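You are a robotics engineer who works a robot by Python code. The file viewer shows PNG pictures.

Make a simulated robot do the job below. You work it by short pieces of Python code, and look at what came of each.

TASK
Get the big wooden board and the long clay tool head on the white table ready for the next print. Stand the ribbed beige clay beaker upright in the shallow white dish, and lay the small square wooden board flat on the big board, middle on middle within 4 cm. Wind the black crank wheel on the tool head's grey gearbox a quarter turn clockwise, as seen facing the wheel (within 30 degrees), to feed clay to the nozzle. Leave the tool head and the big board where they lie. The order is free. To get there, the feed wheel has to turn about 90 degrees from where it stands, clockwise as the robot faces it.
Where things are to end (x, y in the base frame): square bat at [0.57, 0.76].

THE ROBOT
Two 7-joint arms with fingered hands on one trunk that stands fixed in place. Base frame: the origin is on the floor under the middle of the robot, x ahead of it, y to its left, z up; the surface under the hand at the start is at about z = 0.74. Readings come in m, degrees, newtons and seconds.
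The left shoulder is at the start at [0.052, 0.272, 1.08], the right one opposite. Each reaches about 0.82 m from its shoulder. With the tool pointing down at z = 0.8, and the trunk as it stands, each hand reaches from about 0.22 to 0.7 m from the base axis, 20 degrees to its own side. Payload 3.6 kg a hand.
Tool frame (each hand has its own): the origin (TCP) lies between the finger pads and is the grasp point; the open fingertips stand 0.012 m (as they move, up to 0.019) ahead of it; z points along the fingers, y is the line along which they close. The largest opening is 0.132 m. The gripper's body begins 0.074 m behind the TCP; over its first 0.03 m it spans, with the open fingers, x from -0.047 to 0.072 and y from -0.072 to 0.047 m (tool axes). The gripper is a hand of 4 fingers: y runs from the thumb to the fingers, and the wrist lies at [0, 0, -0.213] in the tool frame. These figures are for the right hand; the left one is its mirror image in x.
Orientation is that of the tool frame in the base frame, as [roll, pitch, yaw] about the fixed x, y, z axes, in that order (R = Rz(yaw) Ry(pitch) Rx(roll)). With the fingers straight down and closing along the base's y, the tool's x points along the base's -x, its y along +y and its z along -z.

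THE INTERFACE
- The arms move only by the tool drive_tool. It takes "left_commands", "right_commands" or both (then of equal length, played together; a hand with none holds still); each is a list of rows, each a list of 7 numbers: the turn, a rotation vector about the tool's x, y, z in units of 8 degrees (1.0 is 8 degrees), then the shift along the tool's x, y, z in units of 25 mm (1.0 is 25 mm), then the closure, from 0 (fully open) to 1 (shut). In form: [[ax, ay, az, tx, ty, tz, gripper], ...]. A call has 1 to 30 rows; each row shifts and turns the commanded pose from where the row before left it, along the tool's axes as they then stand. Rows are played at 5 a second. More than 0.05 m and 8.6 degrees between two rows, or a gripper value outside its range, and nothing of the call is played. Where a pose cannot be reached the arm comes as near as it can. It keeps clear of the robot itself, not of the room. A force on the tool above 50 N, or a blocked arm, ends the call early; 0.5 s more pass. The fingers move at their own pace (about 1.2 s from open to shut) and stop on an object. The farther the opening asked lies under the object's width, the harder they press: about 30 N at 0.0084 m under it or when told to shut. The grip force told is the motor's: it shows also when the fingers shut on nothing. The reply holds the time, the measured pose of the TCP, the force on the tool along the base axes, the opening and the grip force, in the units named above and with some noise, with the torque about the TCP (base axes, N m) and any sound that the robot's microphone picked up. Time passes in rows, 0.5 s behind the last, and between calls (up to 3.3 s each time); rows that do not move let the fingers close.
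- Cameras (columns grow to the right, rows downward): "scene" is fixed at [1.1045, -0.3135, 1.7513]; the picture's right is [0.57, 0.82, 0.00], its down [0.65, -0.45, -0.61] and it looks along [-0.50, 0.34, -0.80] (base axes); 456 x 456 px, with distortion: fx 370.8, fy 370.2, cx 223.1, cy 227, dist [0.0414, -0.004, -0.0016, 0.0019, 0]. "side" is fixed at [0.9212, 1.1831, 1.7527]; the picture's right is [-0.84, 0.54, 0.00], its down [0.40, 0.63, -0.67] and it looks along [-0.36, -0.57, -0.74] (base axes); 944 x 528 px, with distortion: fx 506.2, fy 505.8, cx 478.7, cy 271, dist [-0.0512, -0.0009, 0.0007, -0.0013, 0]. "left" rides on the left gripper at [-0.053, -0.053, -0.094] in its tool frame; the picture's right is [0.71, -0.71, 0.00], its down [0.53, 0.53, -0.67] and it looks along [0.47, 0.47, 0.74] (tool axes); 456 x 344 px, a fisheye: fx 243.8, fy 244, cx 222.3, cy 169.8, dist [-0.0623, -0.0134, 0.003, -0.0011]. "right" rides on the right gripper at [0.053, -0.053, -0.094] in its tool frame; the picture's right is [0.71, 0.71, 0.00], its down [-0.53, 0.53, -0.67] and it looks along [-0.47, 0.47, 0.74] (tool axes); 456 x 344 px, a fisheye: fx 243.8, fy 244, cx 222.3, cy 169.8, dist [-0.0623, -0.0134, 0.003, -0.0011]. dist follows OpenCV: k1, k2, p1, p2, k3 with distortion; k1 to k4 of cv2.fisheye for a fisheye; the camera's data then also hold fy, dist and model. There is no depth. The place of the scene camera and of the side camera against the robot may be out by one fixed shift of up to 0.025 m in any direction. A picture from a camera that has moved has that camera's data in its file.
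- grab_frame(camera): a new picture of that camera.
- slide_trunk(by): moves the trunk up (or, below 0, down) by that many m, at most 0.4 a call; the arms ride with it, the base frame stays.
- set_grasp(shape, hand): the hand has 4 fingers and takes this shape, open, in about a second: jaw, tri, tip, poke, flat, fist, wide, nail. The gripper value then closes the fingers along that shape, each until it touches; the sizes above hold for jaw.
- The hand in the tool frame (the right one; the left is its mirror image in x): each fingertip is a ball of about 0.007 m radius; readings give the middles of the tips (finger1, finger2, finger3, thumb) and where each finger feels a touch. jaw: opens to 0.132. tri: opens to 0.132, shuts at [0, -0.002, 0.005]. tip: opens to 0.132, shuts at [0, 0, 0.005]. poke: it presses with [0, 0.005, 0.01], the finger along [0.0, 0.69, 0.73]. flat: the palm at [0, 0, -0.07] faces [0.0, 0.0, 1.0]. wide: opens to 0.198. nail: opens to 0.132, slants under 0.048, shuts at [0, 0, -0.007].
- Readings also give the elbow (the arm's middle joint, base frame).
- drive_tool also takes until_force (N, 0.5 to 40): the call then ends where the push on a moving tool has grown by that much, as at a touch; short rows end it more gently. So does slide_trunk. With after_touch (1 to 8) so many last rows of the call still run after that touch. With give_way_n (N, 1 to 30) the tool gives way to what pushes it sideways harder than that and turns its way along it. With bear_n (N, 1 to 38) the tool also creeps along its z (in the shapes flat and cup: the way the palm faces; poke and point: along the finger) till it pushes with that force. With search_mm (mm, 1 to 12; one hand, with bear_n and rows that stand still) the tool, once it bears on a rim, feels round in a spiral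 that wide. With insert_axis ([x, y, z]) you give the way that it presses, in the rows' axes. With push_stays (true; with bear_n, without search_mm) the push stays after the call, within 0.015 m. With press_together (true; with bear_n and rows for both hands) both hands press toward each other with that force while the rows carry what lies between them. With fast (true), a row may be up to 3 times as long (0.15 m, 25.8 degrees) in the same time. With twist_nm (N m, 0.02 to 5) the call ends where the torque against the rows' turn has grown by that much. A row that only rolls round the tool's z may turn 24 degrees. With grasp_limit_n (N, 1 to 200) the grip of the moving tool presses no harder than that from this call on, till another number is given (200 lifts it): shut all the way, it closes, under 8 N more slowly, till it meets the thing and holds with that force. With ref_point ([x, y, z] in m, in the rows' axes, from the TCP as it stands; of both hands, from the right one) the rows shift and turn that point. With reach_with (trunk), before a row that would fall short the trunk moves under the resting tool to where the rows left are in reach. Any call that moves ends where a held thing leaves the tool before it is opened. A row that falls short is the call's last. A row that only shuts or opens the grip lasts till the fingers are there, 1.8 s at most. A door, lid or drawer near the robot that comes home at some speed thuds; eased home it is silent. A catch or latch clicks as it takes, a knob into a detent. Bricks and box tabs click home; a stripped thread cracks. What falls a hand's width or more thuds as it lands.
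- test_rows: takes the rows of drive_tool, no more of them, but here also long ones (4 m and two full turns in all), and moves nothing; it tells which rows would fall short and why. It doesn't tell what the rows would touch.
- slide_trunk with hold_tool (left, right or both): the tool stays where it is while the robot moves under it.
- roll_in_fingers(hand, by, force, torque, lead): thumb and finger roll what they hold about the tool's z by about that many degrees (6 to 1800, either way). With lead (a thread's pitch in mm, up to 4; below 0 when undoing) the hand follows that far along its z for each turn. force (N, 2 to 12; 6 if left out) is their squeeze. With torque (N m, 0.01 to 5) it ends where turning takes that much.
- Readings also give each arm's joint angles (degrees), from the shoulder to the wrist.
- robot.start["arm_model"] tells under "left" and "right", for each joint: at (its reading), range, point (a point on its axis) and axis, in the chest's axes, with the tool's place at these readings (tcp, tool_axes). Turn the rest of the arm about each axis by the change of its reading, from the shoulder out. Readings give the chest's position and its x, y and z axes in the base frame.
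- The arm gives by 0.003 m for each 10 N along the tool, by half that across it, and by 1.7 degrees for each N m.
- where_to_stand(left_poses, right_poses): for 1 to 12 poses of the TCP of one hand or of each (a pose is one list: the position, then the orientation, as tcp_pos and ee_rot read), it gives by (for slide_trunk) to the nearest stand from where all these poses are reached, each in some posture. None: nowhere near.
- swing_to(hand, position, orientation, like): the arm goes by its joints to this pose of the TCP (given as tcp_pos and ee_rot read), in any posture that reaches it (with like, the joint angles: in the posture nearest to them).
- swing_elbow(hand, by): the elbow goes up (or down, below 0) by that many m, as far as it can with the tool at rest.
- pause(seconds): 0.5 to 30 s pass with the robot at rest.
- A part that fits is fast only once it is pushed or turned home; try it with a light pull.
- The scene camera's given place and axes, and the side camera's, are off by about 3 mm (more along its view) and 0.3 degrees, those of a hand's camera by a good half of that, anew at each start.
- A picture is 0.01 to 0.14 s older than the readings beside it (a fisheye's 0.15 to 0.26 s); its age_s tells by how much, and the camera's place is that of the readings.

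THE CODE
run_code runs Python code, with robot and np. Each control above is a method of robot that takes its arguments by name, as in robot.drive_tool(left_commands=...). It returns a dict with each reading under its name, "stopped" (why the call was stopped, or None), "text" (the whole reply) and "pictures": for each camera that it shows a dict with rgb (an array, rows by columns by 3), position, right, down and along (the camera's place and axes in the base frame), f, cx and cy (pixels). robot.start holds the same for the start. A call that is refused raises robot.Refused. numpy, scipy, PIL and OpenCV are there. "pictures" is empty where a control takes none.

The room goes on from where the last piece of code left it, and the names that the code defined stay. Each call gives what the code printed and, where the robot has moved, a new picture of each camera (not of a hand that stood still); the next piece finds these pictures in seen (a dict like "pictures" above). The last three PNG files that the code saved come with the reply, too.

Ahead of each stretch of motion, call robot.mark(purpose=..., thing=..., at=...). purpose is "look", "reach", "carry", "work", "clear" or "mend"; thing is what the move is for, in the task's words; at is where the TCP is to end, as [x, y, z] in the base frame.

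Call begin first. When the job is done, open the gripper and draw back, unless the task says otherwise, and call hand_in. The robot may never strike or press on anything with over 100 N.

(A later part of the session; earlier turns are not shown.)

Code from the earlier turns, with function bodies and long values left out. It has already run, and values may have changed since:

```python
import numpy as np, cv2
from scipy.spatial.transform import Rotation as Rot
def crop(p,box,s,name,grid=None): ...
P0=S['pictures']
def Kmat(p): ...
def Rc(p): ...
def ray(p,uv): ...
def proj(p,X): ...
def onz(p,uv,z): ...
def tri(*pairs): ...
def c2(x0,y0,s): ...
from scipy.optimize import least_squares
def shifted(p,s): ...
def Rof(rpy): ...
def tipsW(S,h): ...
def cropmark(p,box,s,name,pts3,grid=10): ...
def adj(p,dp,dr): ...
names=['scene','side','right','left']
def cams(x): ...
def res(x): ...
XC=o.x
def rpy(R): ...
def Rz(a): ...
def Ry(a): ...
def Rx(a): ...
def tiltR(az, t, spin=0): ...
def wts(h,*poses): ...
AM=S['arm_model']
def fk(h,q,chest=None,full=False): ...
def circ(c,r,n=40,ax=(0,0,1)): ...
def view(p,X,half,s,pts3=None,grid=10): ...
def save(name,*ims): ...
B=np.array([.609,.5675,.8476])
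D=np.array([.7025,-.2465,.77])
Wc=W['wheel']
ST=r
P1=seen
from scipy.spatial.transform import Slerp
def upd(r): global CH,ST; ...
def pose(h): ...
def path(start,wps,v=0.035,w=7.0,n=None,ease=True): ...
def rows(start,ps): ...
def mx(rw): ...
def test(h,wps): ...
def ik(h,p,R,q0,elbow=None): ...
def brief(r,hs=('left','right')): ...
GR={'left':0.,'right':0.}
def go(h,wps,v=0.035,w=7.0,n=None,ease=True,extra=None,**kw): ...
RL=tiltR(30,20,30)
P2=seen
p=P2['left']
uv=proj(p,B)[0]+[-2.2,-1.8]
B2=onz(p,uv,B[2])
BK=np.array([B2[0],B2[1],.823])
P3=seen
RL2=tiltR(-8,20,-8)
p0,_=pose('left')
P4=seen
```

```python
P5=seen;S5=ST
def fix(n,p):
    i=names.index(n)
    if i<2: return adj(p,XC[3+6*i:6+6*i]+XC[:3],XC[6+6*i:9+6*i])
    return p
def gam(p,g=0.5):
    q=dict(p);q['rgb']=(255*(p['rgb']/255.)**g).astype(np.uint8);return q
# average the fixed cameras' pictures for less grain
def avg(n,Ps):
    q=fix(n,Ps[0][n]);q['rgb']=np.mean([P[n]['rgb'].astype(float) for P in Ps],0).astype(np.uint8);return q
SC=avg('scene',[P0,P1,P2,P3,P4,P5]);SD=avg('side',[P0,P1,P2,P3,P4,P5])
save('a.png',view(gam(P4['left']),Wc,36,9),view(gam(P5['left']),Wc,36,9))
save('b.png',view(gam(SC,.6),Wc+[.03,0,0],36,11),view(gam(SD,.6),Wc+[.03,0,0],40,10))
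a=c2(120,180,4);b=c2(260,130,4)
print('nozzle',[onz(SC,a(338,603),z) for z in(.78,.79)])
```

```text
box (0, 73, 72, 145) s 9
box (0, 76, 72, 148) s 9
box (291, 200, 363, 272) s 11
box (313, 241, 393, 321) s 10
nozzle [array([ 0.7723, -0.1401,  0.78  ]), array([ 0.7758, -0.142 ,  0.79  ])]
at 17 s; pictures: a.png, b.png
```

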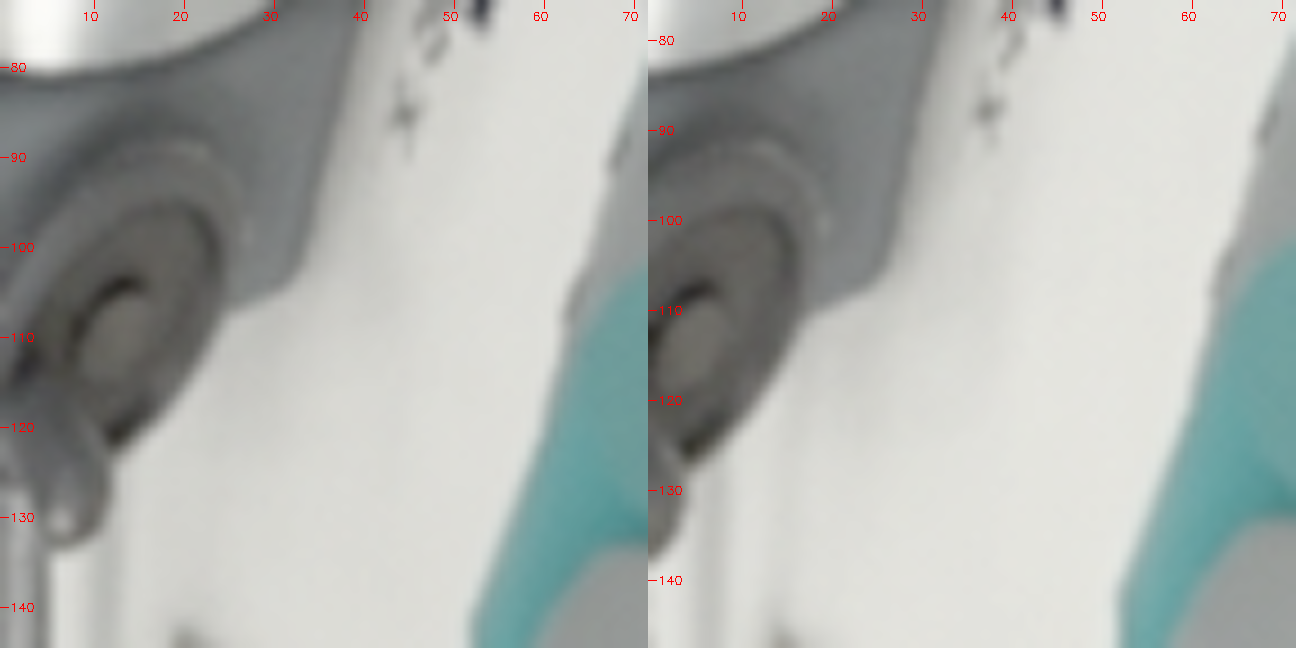

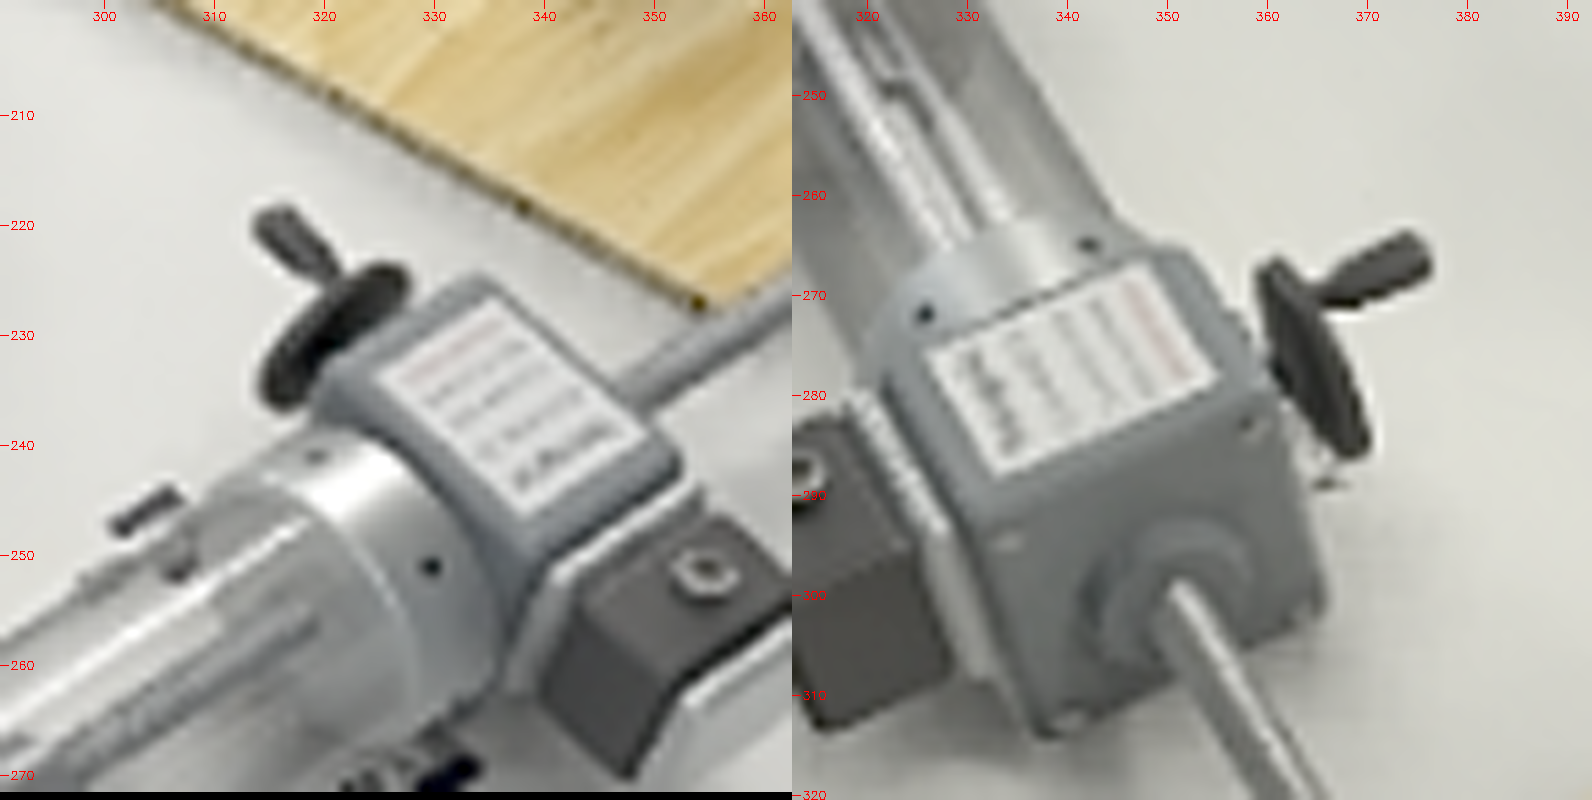

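```python
WC=np.array([.718,.332,.801]);HG=np.array([.694,.332,.822])
Rmid=tiltR(0,74,0)            # camera at 1:30 in mid turn
RW0=Rx(-45)@Rmid
print(RW0, 'camera offset',RW0@np.array([-.053,-.053,-.094]))
preW=HG-RW0[:,2]*0.065
RR=tiltR(49,22,49);BS=np.array([.4885,.188,.81])
preR=BS-RR[:,2]*0.06
pl,Rl=pose('left');pr,Rr=pose('right')
def slerp(A,Bm,t): return Slerp([0,1],Rot.from_matrix([A,Bm]))(t).as_matrix()
Lps=path((pl,Rl,0),[(pl+[-.012,.002,.055],Rl,0),(pl+[.005,.04,.095],slerp(Rl,RW0,.2),0.1),(np.array([.575,.335,.885]),slerp(Rl,RW0,.7),.45),(preW,RW0,.58)],v=.03,w=6.5)
Rps=path((pr,Rr,0),[(preR+[-.01,-.06,.03],slerp(Rr,RR,.75),0),(preR,RR,0)],v=.03,w=6.5)
print(len(Lps),len(Rps))
nd=len(Lps)-len(Rps)+1
Rps=[(pr,Rr,0)]*nd+Rps;Lps=Lps+[Lps[-1]]
def blobs(h,p,R,g):
    sx=1 if h=='right' else -1
    L=[([0,0,-.09],.05),([0,0,-.15],.04),([0,0,-.213],.05),([.053*sx,-.053,-.094],.025)]
    rad=.073*(1-g)+.007*g
    for dx,dy in((1,0),(-1,0),(0,1),(0,-1)):
        rr_=.097 if (h=='right' and dx) else rad
        L+=[([dx*rr_,dy*rr_,0],.009),([dx*(rr_*.45+.033),dy*(rr_*.45+.033),-.035],.01)]
    return np.array([p+R@np.array(a) for a,_ in L]),np.array([b for _,b in L])
for A_,B_ in zip(Lps,Rps):
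    a1,r1=blobs('left',*A_);a2,r2=blobs('right',*B_)
    dd=np.linalg.norm(a1[:,None]-a2[None],axis=2)-r1[:,None]-r2[None]
    db=np.maximum(np.hypot(*(a1[:,:2]-BS[:2]).T)-.039,a1[:,2]-.836)-r1
    print(np.round(A_[0],3),np.round(B_[0],3),round(dd.min(),3),round(db.min(),3),round((a1[:,2]-r1).min(),3))
Lr=rows((pl,Rl),Lps);Rr_=rows((pr,Rr),Rps);print(mx(Lr),mx(Rr_))
print(robot.test_rows(left_commands=Lr,right_commands=Rr_)['text'])
q=np.array(ST['left_joint angles'])
for p_,R_,g_ in Lps[::3]+[(HG,RW0,0)]+[(WC+Rx(t)@(HG-WC),Rx(t)@RW0,0) for t in(30,60,90)]:
    q,e,el=ik('left',p_,R_,q);print(p_,np.round(q),round(e,2),el)
```

```text
[[-0.2756  0.      0.9613]
 [-0.6797  0.7071 -0.1949]
 [-0.6797 -0.7071 -0.1949]] camera offset [-0.0757  0.0169  0.0918]
15 11
[0.484 0.189 0.821] [ 0.446 -0.013  0.911] 0.056 0.016 0.787
[0.478 0.19  0.844] [ 0.446 -0.013  0.911] 0.056 0.024 0.81
[0.476 0.192 0.869] [ 0.446 -0.013  0.911] 0.051 0.025 0.834
[0.482 0.207 0.892] [ 0.446 -0.013  0.911] 0.067 0.024 0.853
[0.492 0.228 0.904] [ 0.446 -0.013  0.911] 0.093 0.026 0.862
[0.503 0.248 0.904] [ 0.446 -0.008  0.911] 0.116 0.024 0.86
[0.516 0.271 0.902] [0.448 0.004 0.911] 0.139 0.027 0.857
[0.531 0.294 0.898] [0.45 0.02 0.91] 0.156 0.044 0.854
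[0.547 0.314 0.894] [0.453 0.038 0.908] 0.171 0.063 0.851
[0.564 0.329 0.889] [0.455 0.057 0.905] 0.179 0.075 0.848
[0.579 0.336 0.883] [0.458 0.077 0.902] 0.162 0.081 0.844
[0.596 0.34  0.872] [0.462 0.098 0.898] 0.143 0.087 0.834
[0.612 0.343 0.855] [0.465 0.119 0.893] 0.127 0.091 0.82
[0.625 0.345 0.841] [0.469 0.143 0.882] 0.107 0.093 0.805
[0.632 0.345 0.835] [0.472 0.162 0.871] 0.086 0.094 0.797
[0.632 0.345 0.835] [0.474 0.171 0.866] 0.075 0.094 0.797
(16, np.float64(6.4), np.float64(0.0283)) (16, np.float64(6.0), np.float64(0.0267))
every row is in reach
left fingertips at the last pose, as now bent (base frame): [[0.657, 0.397, 0.887], [0.637, 0.37, 0.81], [0.616, 0.293, 0.784], [0.637, 0.317, 0.864]]
right fingertips at the last pose, as now bent (base frame): [[0.431, 0.122, 0.835], [0.421, 0.22, 0.862], [0.519, 0.223, 0.89], [0.53, 0.124, 0.862]]
[0.4841 0.1894 0.821 ] [ 145.   73. -105.  120.  -74.   70.  -26.] 0.0 [0.2782 0.4544 1.0552]
[0.4824 0.2071 0.8918] [ 151.   79. -101.  117.  -70.   74.  -28.] 0.0 [0.2445 0.4776 1.0604]
[0.5164 0.2706 0.9017] [ 148.   95. -103.  122.  -82.   63.  -25.] 0.0 [0.1974 0.5336 1.015 ]
[0.5636 0.3292 0.8891] [ 141.  105. -107.  123.  -99.   43.  -16.] 0.0 [0.1649 0.5603 0.9765]
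[0.6125 0.3434 0.8553] [ 120.  102. -102.  124. -149.   29.   33.] 0.01 [0.1842 0.5611 0.9604]
[0.6315 0.3447 0.8347] [  79.   97.  -63.  122. -164.   33.   44.] 0.03 [0.2041 0.5671 0.9146]
[0.694 0.332 0.822] [  83.   86.  -66.  108. -163.   31.   39.] 0.0 [0.2585 0.5463 0.8902]
[0.694  0.3215 0.8192] [  94.   83.  -76.  110. -158.   44.   10.] 0.0 [0.2776 0.5314 0.9089]
[0.694  0.3138 0.8115] [ 101.   78.  -84.  112. -160.   57.  -13.] 0.0 [0.3004 0.5122 0.9184]
[0.694 0.311 0.801] [ 143.   57. -147.  110. -164.   60.    5.] 0.67 [0.3291 0.3935 1.0492]
at 17 s; pictures: scene, side
```

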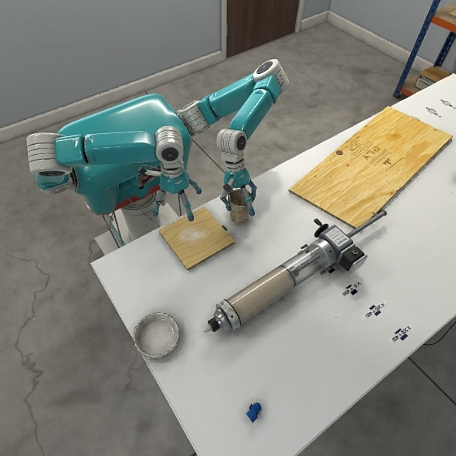

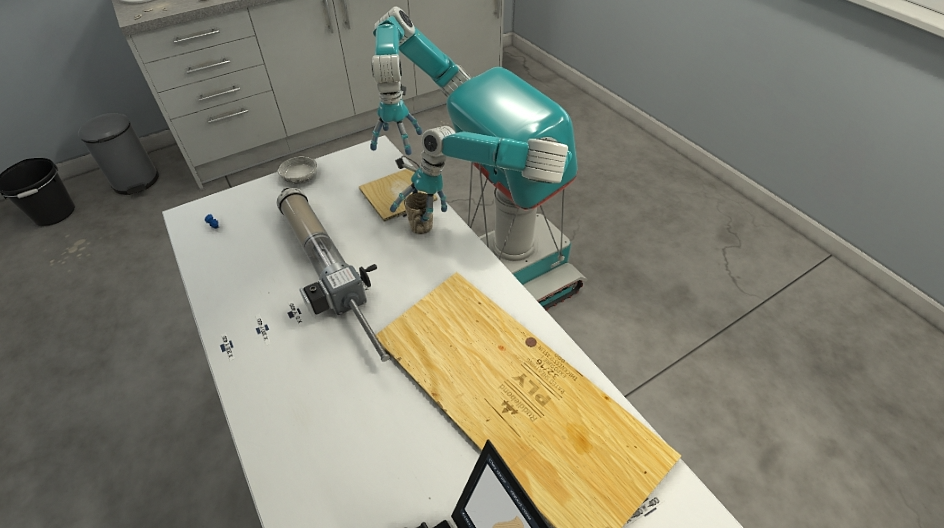

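```python
def ik2(h,p,R,q0,ez):
    m=AM[h];lo=np.array(m['range'])[:,0];hi=np.array(m['range'])[:,1];q0=np.clip(q0,lo+.1,hi-.1)
    def f(q):
        P,Q,ps=fk(h,q,full=True)
        return np.r_[(P-p)*1000,np.degrees(Rot.from_matrix(Q.T@R).as_rotvec())*3,(ps[3][2]-ez)*10,(q-q0)*.001]
    o=least_squares(f,q0,bounds=(lo,hi),max_nfev=60);P,Q,ps=fk(h,o.x,full=True)
    return o.x,np.linalg.norm(o.fun[:6]),ps[3]
for beta,phi in((25,-45),(32,-45),(32,-60),(38,-55)):
  for ez in(.95,1.0):
    R0=Rx(phi)@tiltR(0,90-beta,0);q=np.array([130.,100,-105,120,-110,35,0]);out=[]
    for t in(0,30,60,92):
        q,e,el=ik2('left',WC+Rx(t)@(HG-WC),Rx(t)@R0,q,ez);out.append((int(q[4]),int(q[5]),int(q[6]),round(el[2],2)))
    print(beta,phi,ez,[tuple(map(float,o)) for o in out])
```

```text
25 -45 0.95 [(-152.0, 16.0, 39.0, 0.95), (-139.0, 37.0, 1.0, 0.95), (-144.0, 57.0, -17.0, 0.95), (-155.0, 73.0, -34.0, 0.95)]
25 -45 1.0 [(-163.0, 15.0, 53.0, 0.97), (-146.0, 30.0, 17.0, 1.0), (-145.0, 50.0, -5.0, 1.0), (-151.0, 68.0, -22.0, 1.0)]
32 -45 0.95 [(-106.0, 12.0, -6.0, 0.95), (-120.0, 39.0, -15.0, 0.95), (-133.0, 61.0, -26.0, 0.95), (-147.0, 78.0, -38.0, 0.95)]
32 -45 1.0 [(-147.0, 3.0, 42.0, 1.0), (-122.0, 29.0, -4.0, 1.0), (-131.0, 52.0, -17.0, 1.0), (-142.0, 71.0, -28.0, 1.0)]
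32 -60 0.95 [(-111.0, 0.0, 10.0, 0.95), (-116.0, 26.0, -8.0, 0.95), (-128.0, 50.0, -19.0, 0.95), (-141.0, 70.0, -32.0, 0.95)]
32 -60 1.0 [(-88.0, -10.0, -5.0, 0.99), (-123.0, 16.0, 7.0, 1.0), (-128.0, 41.0, -9.0, 1.0), (-137.0, 63.0, -22.0, 1.0)]
38 -55 0.95 [(-34.0, 11.0, -70.0, 0.95), (-100.0, 33.0, -27.0, 0.95), (-120.0, 57.0, -30.0, 0.95), (-136.0, 77.0, -38.0, 0.95)]
38 -55 1.0 [(30.0, 11.0, -127.0, 0.99), (63.0, -7.0, -171.0, 1.05), (51.0, -30.0, -171.0, 1.07), (41.0, -56.0, -171.0, 1.07)]
at 17 s; pictures: none, as the robot has not moved
```

```python
RW0=Rx(-40)@tiltR(0,60,0)
preW=HG-RW0[:,2]*0.065
Lps=path((pl,Rl,0),[(pl+[-.012,.002,.055],Rl,0),(pl+[.005,.04,.095],slerp(Rl,RW0,.2),0.1),(np.array([.575,.335,.89]),slerp(Rl,RW0,.7),.45),(preW,RW0,.58)],v=.03,w=6.5)
Rps=path((pr,Rr,0),[(preR+[-.01,-.06,.03],slerp(Rr,RR,.75),0),(preR,RR,0)],v=.03,w=6.5)
nd=len(Lps)-len(Rps)+1
Rps=[(pr,Rr,0)]*nd+Rps;Lps=Lps+[Lps[-1]]
for A_,B_ in list(zip(Lps,Rps))+[(Lps[-1],(BS,RR,0))]:
    a1,r1=blobs('left',*A_);a2,r2=blobs('right',*B_)
    dd=np.linalg.norm(a1[:,None]-a2[None],axis=2)-r1[:,None]-r2[None]
    db=np.maximum(np.hypot(*(a1[:,:2]-BS[:2]).T)-.039,a1[:,2]-.836)-r1
    print(np.round(A_[0],3),np.round(B_[0],3),round(dd.min(),3),round(db.min(),3),round((a1[:,2]-r1).min(),3))
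full=Lps+[(HG,RW0,.6)]+[(WC+Rx(t)@(HG-WC),Rx(t)@RW0,1) for t in range(10,101,10)]
print(robot.test_rows(left_commands=rows((pl,Rl),full))['text'])
Lr=rows((pl,Rl),Lps);Rr_=rows((pr,Rr),Rps);print(mx(Lr),mx(Rr_))
```

```text
[0.484 0.189 0.821] [ 0.446 -0.013  0.911] 0.056 0.016 0.787
[0.478 0.19  0.843] [ 0.446 -0.013  0.911] 0.057 0.023 0.809
[0.476 0.192 0.869] [ 0.446 -0.013  0.911] 0.051 0.025 0.835
[0.484 0.211 0.895] [ 0.446 -0.008  0.911] 0.067 0.024 0.857
[0.496 0.234 0.904] [0.448 0.004 0.911] 0.089 0.028 0.864
[0.51  0.259 0.903] [0.45 0.02 0.91] 0.113 0.026 0.862
[0.528 0.287 0.901] [0.453 0.038 0.908] 0.136 0.042 0.86
[0.547 0.312 0.897] [0.455 0.057 0.905] 0.155 0.066 0.857
[0.568 0.331 0.892] [0.458 0.077 0.902] 0.154 0.081 0.854
[0.589 0.341 0.884] [0.462 0.098 0.898] 0.142 0.092 0.848
[0.611 0.349 0.869] [0.465 0.119 0.893] 0.131 0.107 0.834
[0.629 0.352 0.854] [0.469 0.143 0.882] 0.118 0.115 0.821
[0.638 0.353 0.847] [0.472 0.162 0.871] 0.099 0.118 0.815
[0.638 0.353 0.847] [0.474 0.171 0.866] 0.088 0.118 0.815
[0.638 0.353 0.847] [0.488 0.188 0.81 ] 0.072 0.118 0.815
every row is in reach
left fingertips at the last pose, as now bent (base frame): [[0.737, 0.257, 0.832], [0.7, 0.333, 0.83], [0.661, 0.371, 0.766], [0.7, 0.295, 0.764]]
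(14, np.float64(6.4), np.float64(0.0328)) (14, np.float64(6.0), np.float64(0.0267))
at 17 s; pictures: scene, side
```

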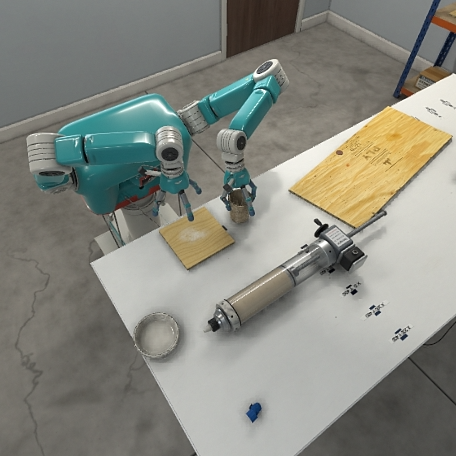

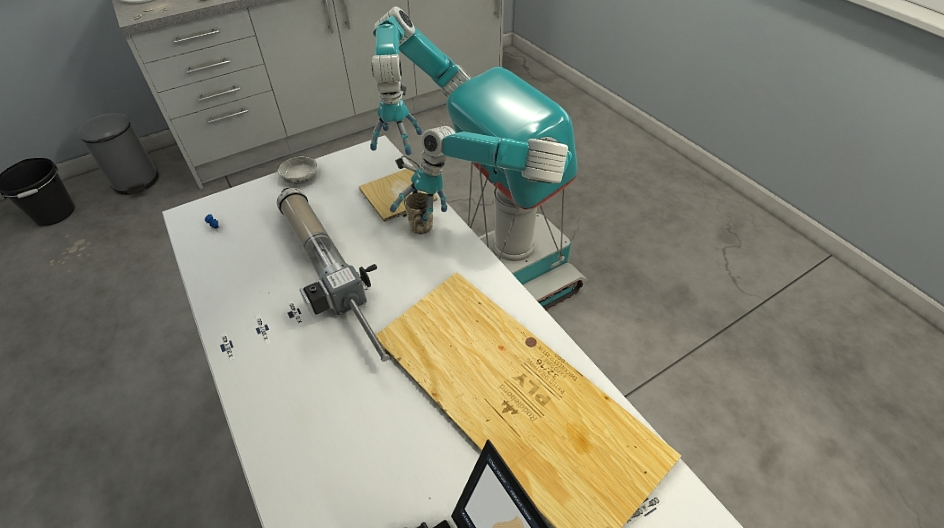

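```python
RW0=Rx(-40)@tiltR(0,60,0)@Rz(-45);print('cam',RW0@np.array([-.053,-.053,-.094]))
preW=HG-RW0[:,2]*0.06
def plan():
    pl,Rl=pose('left');pr,Rr=pose('right')
    Lps=path((pl,Rl,0),[(pl+[-.012,.002,.055],Rl,0),(pl+[.005,.04,.095],slerp(Rl,RW0,.2),0.1),(np.array([.575,.335,.89]),slerp(Rl,RW0,.7),.45),(preW,RW0,.58)],v=.03,w=7.2)
    Rps=path((pr,Rr,0),[(preR+[-.01,-.06,.03],slerp(Rr,RR,.75),0),(preR,RR,0)],v=.03,w=6.5)
    nd=len(Lps)-len(Rps)
    Rps=[(pr,Rr,0)]*nd+Rps
    worst=[]
    for A_,B_ in list(zip(Lps,Rps))+[(Lps[-1],(BS,RR,0))]:
        a1,r1=blobs('left',*A_);a2,r2=blobs('right',*B_)
        dd=np.linalg.norm(a1[:,None]-a2[None],axis=2)-r1[:,None]-r2[None]
        db=np.maximum(np.hypot(*(a1[:,:2]-BS[:2]).T)-.039,a1[:,2]-.836)-r1
        worst.append((dd.min(),db.min()))
    full=Lps+[(HG,RW0,.6)]+[(WC+Rx(t)@(HG-WC),Rx(t)@RW0,1) for t in range(10,101,10)]
    t=robot.test_rows(left_commands=rows((pl,Rl),full))['text']
    return rows((pl,Rl),Lps),rows((pr,Rr),Rps),np.min(worst,0),t
Lr,Rr_,worst,t=plan();print(mx(Lr),mx(Rr_),worst,t)
assert t.startswith('every row') and worst[0]>.03 and worst[1]>.012 and mx(Lr)[1]<8.5
robot.mark(purpose='clear',thing='ribbed beige clay beaker',at=pose('left')[0].tolist())
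r=robot.set_grasp(shape='jaw',hand='left');brief(r,('left',));GR['left']=0
```

```text
cam [-0.0439  0.0719  0.0857]
(17, np.float64(6.8), np.float64(0.0246)) (17, np.float64(6.0), np.float64(0.0267)) [0.0507 0.0164] every row is in reach
left fingertips at the last pose, as now bent (base frame): [[0.725, 0.301, 0.868], [0.687, 0.347, 0.809], [0.672, 0.328, 0.728], [0.714, 0.28, 0.786]]
stopped: None
time_s: 18.1
left_tcp_pos: [0.488, 0.1892, 0.8094]
left_ee_rot: [-179.8, 19.9, 171.9]
left_force: [0.6, 1.0, -0.2]
left_moment: [-0.04, -0.03, 0.0]
left_opening: 0.1277
left_grip_force: 0.0
left_shape: jaw
left_fingertips: [[-0.0729, 0.0003, 0.0053], [-0.0002, 0.0705, 0.0062], [0.0726, -0.0001, 0.0048], [-0.0002, -0.0714, 0.0061]]
left_joint angles: [144.1, 72.3, -105.3, 119.4, -74.7, 69.1, -26.3]
left_elbow: [0.2795, 0.4506, 1.0517]
chest position: [0.0598, -0.0004, 0.848]
at 18 s; pictures: scene, left, side
```

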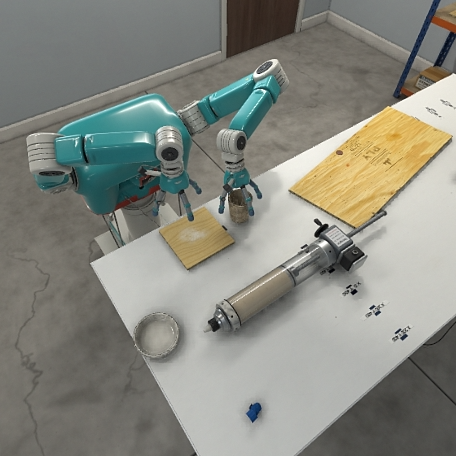

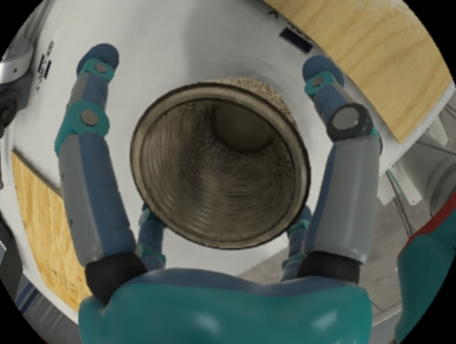

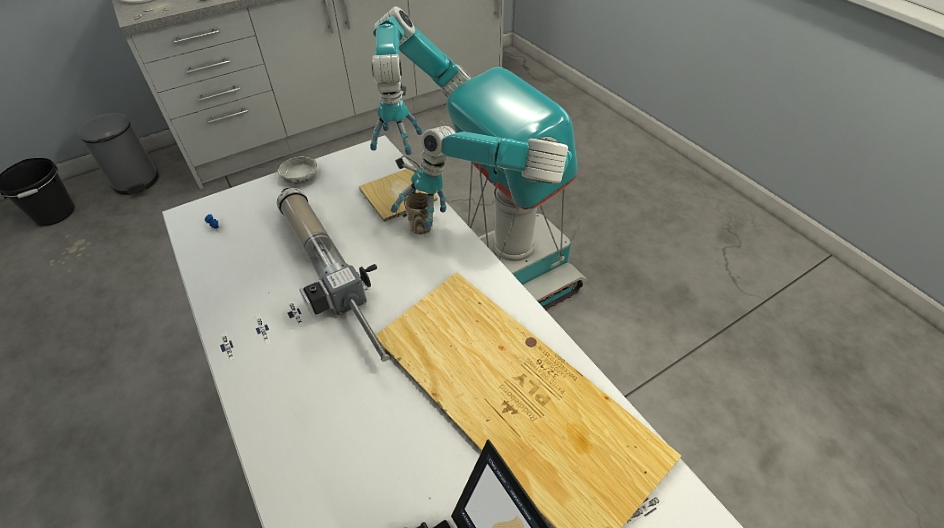

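```python
P6=seen;S6=ST
robot.mark(purpose='reach',thing='ribbed beige clay beaker (right hand), black crank wheel (left hand)',at=BS.tolist())
r=robot.set_grasp(shape='tip',hand='right');upd(r)
Lr,Rr_,worst,t=plan();print(worst,t[:30])
assert t.startswith('every row')
r=robot.drive_tool(left_commands=Lr,right_commands=Rr_);GR['left']=Lr[-1][6];brief(r)
```

```text
[0.0507 0.0163] every row is in reach
left fin
stopped: None
time_s: 23.1
left_tcp_pos: [0.6423, 0.3523, 0.8468]
left_ee_rot: [-112.7, 0.9, -110.4]
left_force: [-0.2, 0.1, 0.3]
left_moment: [-0.02, 0.0, 0.02]
left_opening: 0.0566
left_grip_force: 0.2
left_shape: jaw
left_fingertips: [[-0.0355, 0.0002, 0.0046], [0.0001, 0.0345, 0.0046], [0.0358, -0.0002, 0.0043], [0.0002, -0.0338, 0.0055]]
left_joint angles: [125.5, 98.1, -108.9, 111.0, -115.6, 18.0, 45.2]
left_elbow: [0.2032, 0.5548, 0.9712]
right_tcp_pos: [0.4744, 0.1719, 0.8653]
right_ee_rot: [-179.9, 22.2, -130.8]
right_force: [0.4, -0.5, 0.1]
right_moment: [-0.02, -0.03, 0.0]
right_opening: 0.1314
right_grip_force: 0.1
right_shape: tip
right_fingertips: [[0.0967, -0.0004, -0.0102], [0.0004, 0.0713, 0.0049], [-0.0961, 0.0, -0.0102], [-0.0002, -0.0731, 0.0045]]
right_joint angles: [148.3, 16.5, -94.5, 66.3, -54.7, 66.5, 118.5]
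right_elbow: [0.3271, -0.1626, 1.0621]
left joints allow a turn about the tool's z of: [250.0, -130.0]
right joints allow a turn about the tool's z of: [80.0, -290.0]
chest position: [0.0582, -0.0, 0.8473]
at 23 s; pictures: scene, right, left, side
```

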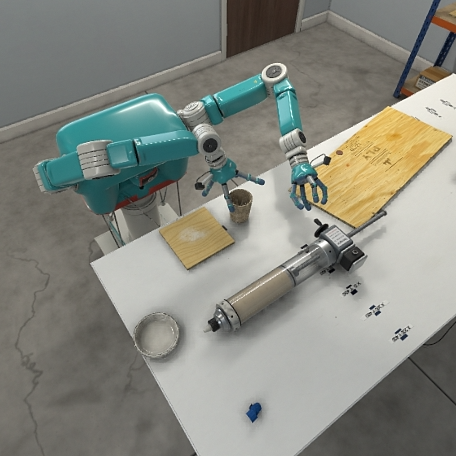

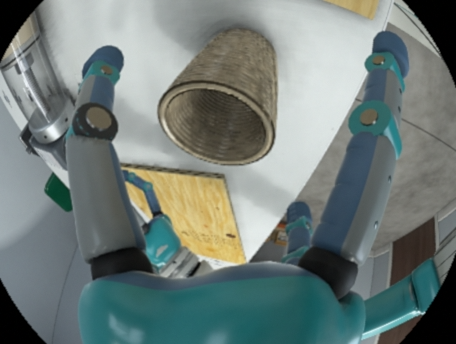

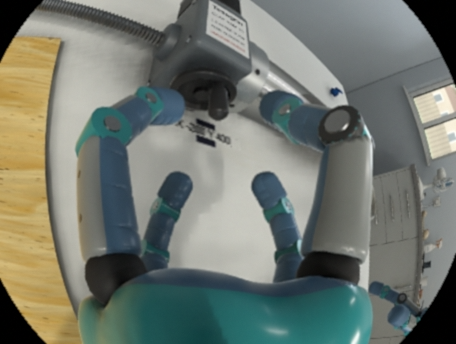

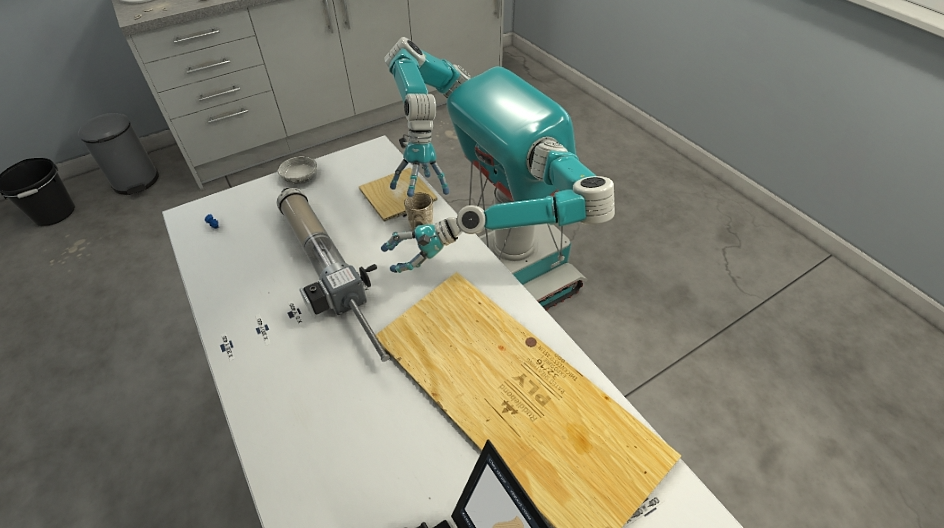

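```python
P7=seen;S7=ST
Bs=np.array([BS[0],BS[1],.835])
m=np.vstack([circ(Bs,.0385),circ([Bs[0],Bs[1],.741],.030)])
save('a.png',view(P7['right'],Bs-[0,0,.02],80,6,m),view(gam(P6['left'],.8),Bs,96,5,m))
m=np.vstack([circ(WC,.029,ax=(1,0,0)),circ([.683,.332,.822],.0065,12,ax=(1,0,0))])
save('b.png',view(gam(P7['left']),WC,50,9,m),view(gam(P7['left']),WC,50,9))
```

```text
box (141, 29, 301, 189) s 6
box (114, 82, 306, 274) s 5
box (156, 42, 256, 142) s 9
box (156, 42, 256, 142) s 9
at 23 s; pictures: a.png, b.png
```

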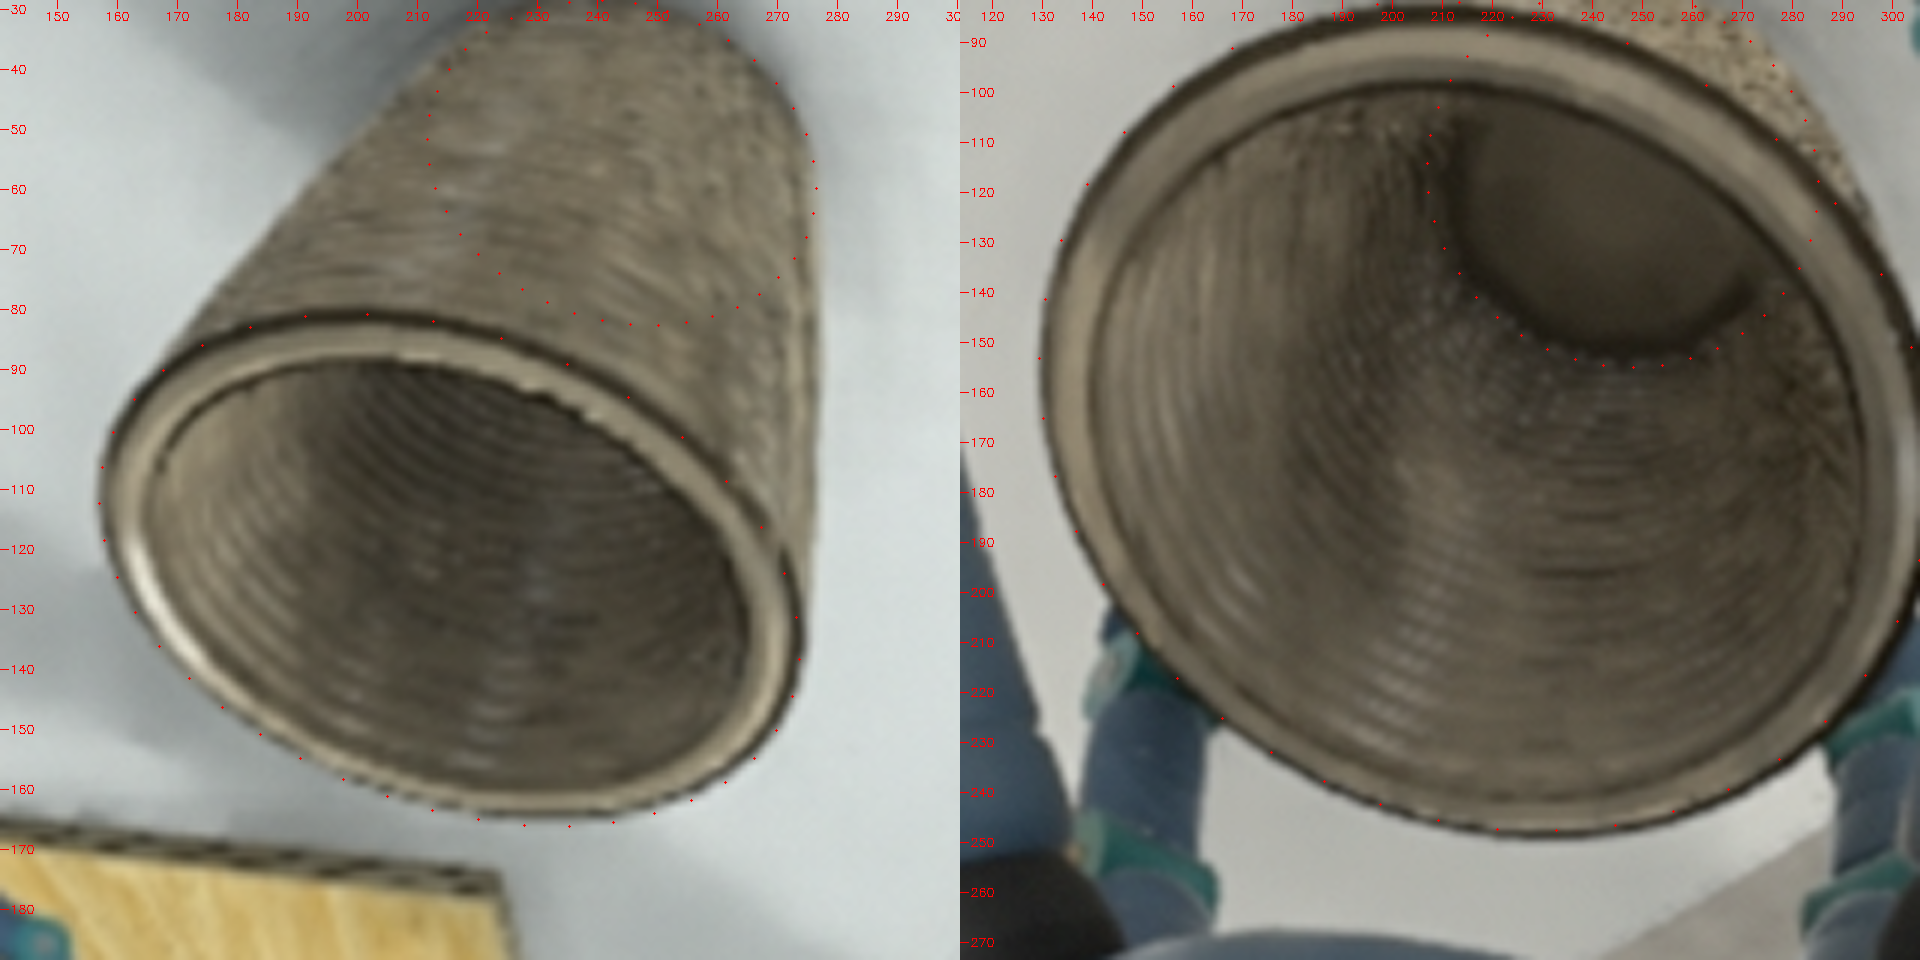

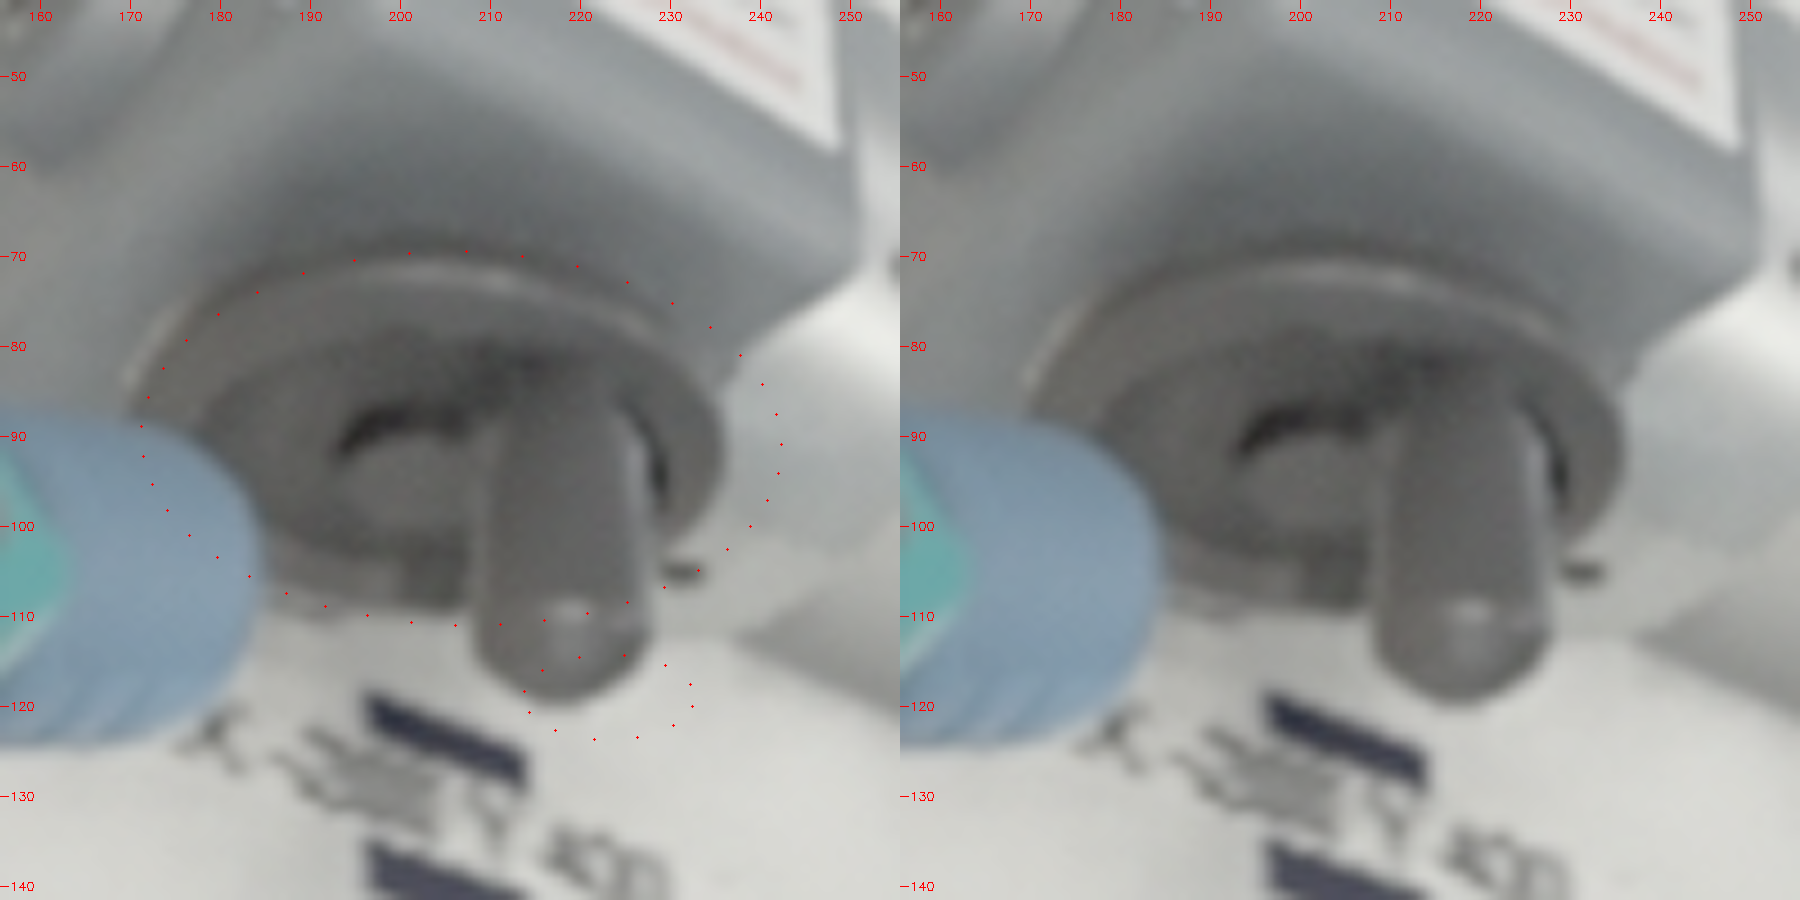

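```python
uv=proj(P7['right'],Bs)[0]+[0,-.8];B3=onz(P7['right'],uv,Bs[2]);print(B3)
BS=np.array([B3[0],B3[1],.811])
robot.mark(purpose='reach',thing='ribbed beige clay beaker',at=BS.tolist())
r=go('right',[(BS,RR,0.25)],v=0.016,extra=[[0,0,0,0,0,0,1.0]],grasp_limit_n=11)
```

```text
[0.4885 0.1872 0.835 ]
rows (7, np.float64(0.1), np.float64(0.0138))
stopped: None
time_s: 27.9
right_tcp_pos: [0.4874, 0.187, 0.8115]
right_ee_rot: [179.8, 22.0, -131.2]
right_force: [-0.2, -0.2, -0.6]
right_moment: [-0.02, 0.04, 0.0]
right_opening: 0.0629
right_grip_force: 10.6
right_shape: tip
right_fingertips: [[0.0853, -0.0004, -0.0005], [-0.0004, 0.0394, 0.004], [-0.0846, -0.0004, 0.0001], [0.0001, -0.0375, 0.0053]]
right_touch: [-, [-0.0002, 0.0352, 0.0052], -, [-0.0001, -0.0336, 0.0049]]
right_joint angles: [143.9, 12.5, -96.9, 65.0, -57.3, 61.7, 119.1]
right_elbow: [0.3408, -0.1476, 1.0331]
right joints allow a turn about the tool's z of: [70.0, -150.0]
chest position: [0.0585, -0.0, 0.8472]
at 28 s; pictures: scene, right, side
```

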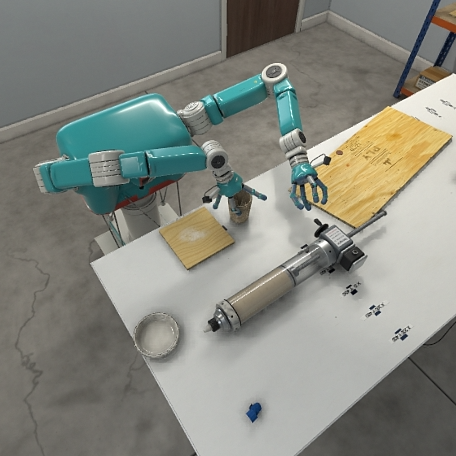

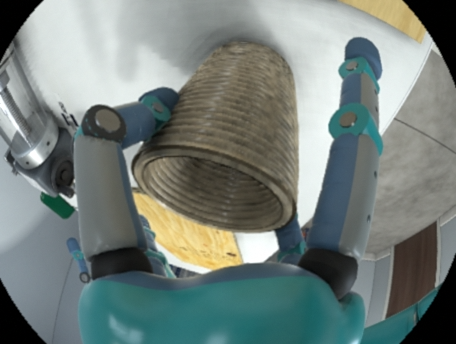

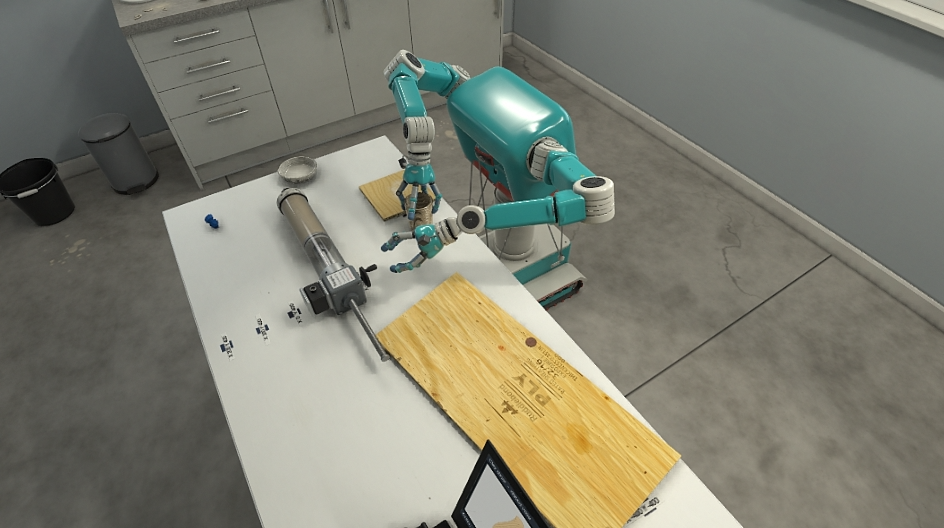

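```python
P8=seen;S8=ST
RR2=tiltR(4,22,4)
p0,_=pose('right')
robot.mark(purpose='carry',thing='ribbed beige clay beaker',at=[.702,-.2465,.817])
r=go('right',[(p0+[0,-.003,.025],RR,1),(p0+[.015,-.06,.06],tiltR(44,22,44),1),([.585,-.11,.88],tiltR(18,22,18),1),([.68,-.232,.875],RR2,1),([.702,-.2465,.858],RR2,1)],v=0.032,extra=[[0,0,0,0,0,0,1.]])
```

```text
rows (20, np.float64(3.2), np.float64(0.0332))
stopped: None
time_s: 32.1
right_tcp_pos: [0.7003, -0.2487, 0.8611]
right_ee_rot: [-179.6, 22.0, -175.9]
right_force: [0.8, -0.7, -1.3]
right_moment: [-0.01, -0.02, 0.0]
right_opening: 0.0628
right_grip_force: 11.1
right_shape: tip
right_fingertips: [[0.0853, -0.0004, -0.0005], [-0.0004, 0.0394, 0.004], [-0.0846, -0.0004, 0.0001], [0.0001, -0.0375, 0.0053]]
right_touch: [-, [0.0001, 0.0346, 0.0055], -, [-0.0002, -0.0335, 0.0054]]
right_joint angles: [136.0, 51.5, -112.7, 58.3, -61.0, 71.7, 114.4]
right_elbow: [0.3542, -0.3643, 1.0341]
right joints allow a turn about the tool's z of: [60.0, -290.0]
chest position: [0.0584, -0.0001, 0.8474]
at 32 s; pictures: scene, right, side
```

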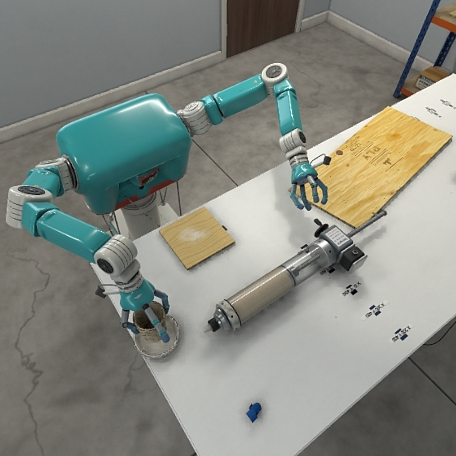

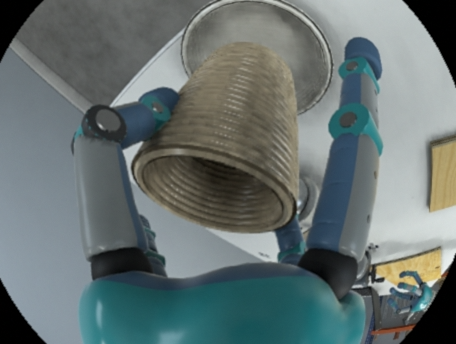

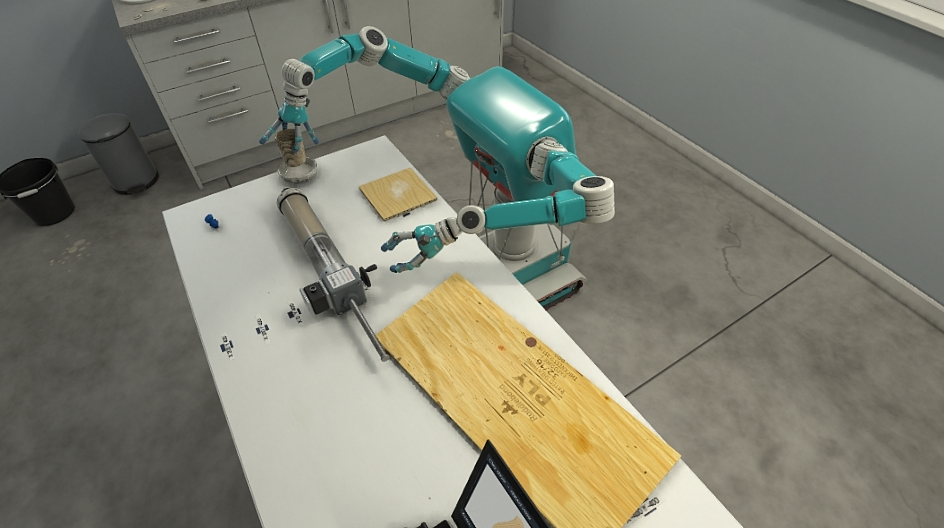

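```python
P9=seen;S9=ST
p=P9['right']
m=np.vstack([circ(D,.060,60),circ([D[0],D[1],.746],.048)])
save('a.png',view(p,D,95,6,m))
```

```text
box (160, 0, 350, 190) s 6
at 32 s; pictures: a.png
```

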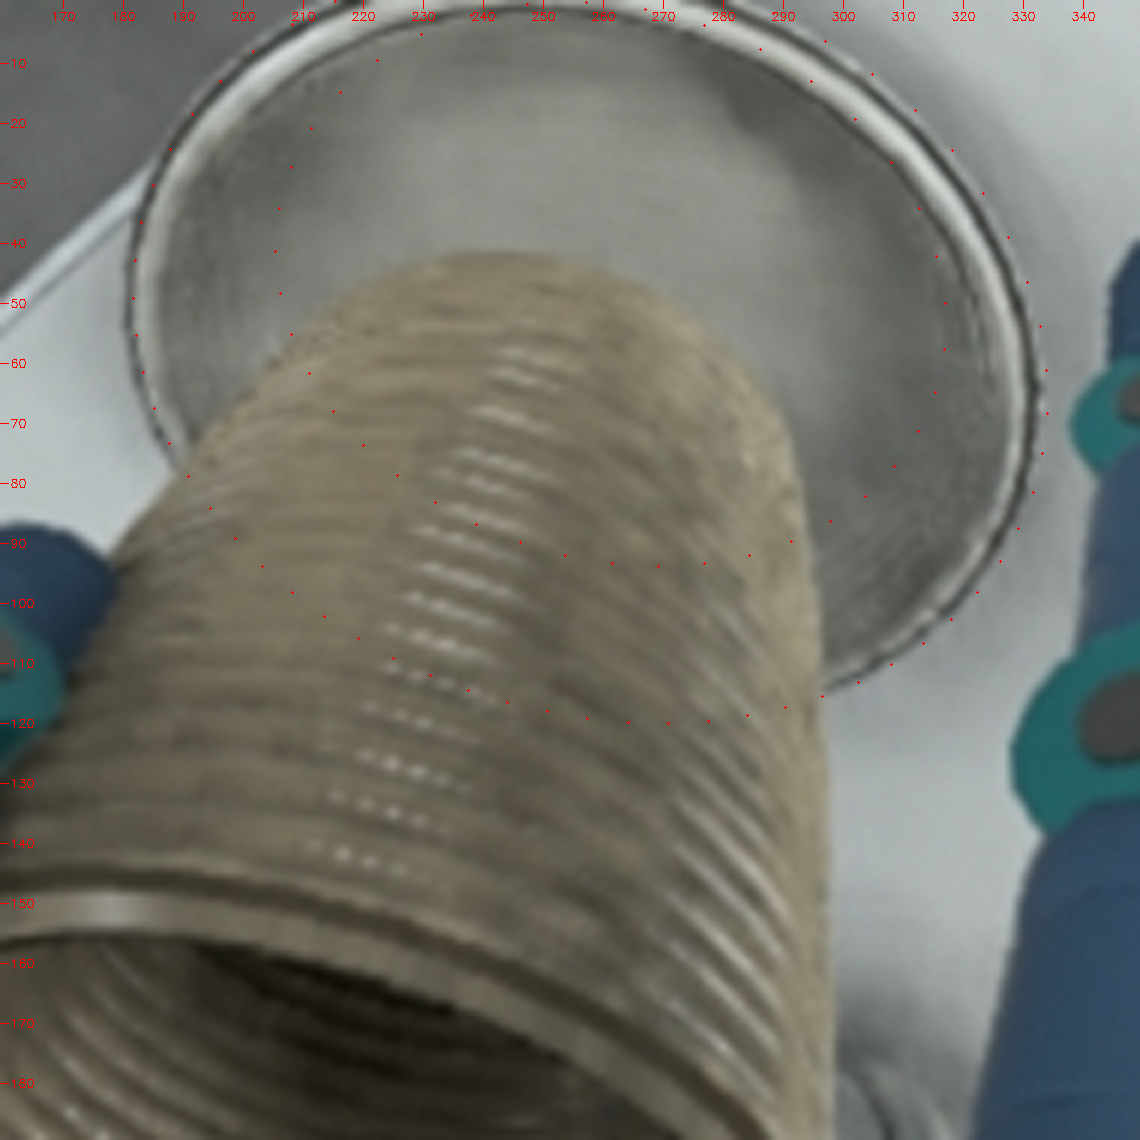

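```python
r=go('right',[([.7025,-.2478,.835],RR2,1),([.7025,-.2478,.808],RR2,1)],n=11,ease=False,until_force=2.5)
```

```text
rows (11, np.float64(0.1), np.float64(0.0049))
stopped: stopped in row 11 (right hand): the force on the tool changed by as much as was asked; the commanded pose now lies on the row's line, as far along as the tool got
time_s: 34.9
right_tcp_pos: [0.7036, -0.2472, 0.8146]
right_ee_rot: [179.7, 21.9, -176.3]
right_force: [0.4, -1.2, 0.0]
right_moment: [-0.02, 0.0, 0.01]
right_opening: 0.0628
right_grip_force: 10.8
right_shape: tip
right_fingertips: [[0.0853, -0.0004, -0.0005], [-0.0004, 0.0394, 0.004], [-0.0846, -0.0004, 0.0001], [0.0001, -0.0375, 0.0053]]
right_touch: [-, [-0.0007, 0.0347, 0.004], -, [-0.0001, -0.033, 0.0046]]
right_joint angles: [132.6, 52.5, -113.3, 63.2, -62.7, 65.9, 117.4]
right_elbow: [0.3581, -0.37, 1.0222]
right joints allow a turn about the tool's z of: [60.0, -290.0]
chest position: [0.0584, -0.0001, 0.8474]
stopped in row 11 (right hand): the force on the tool changed by as much as was asked; the commanded pose now lies on the row's line, as far along as the tool got
at 35 s; pictures: scene, right, side
```

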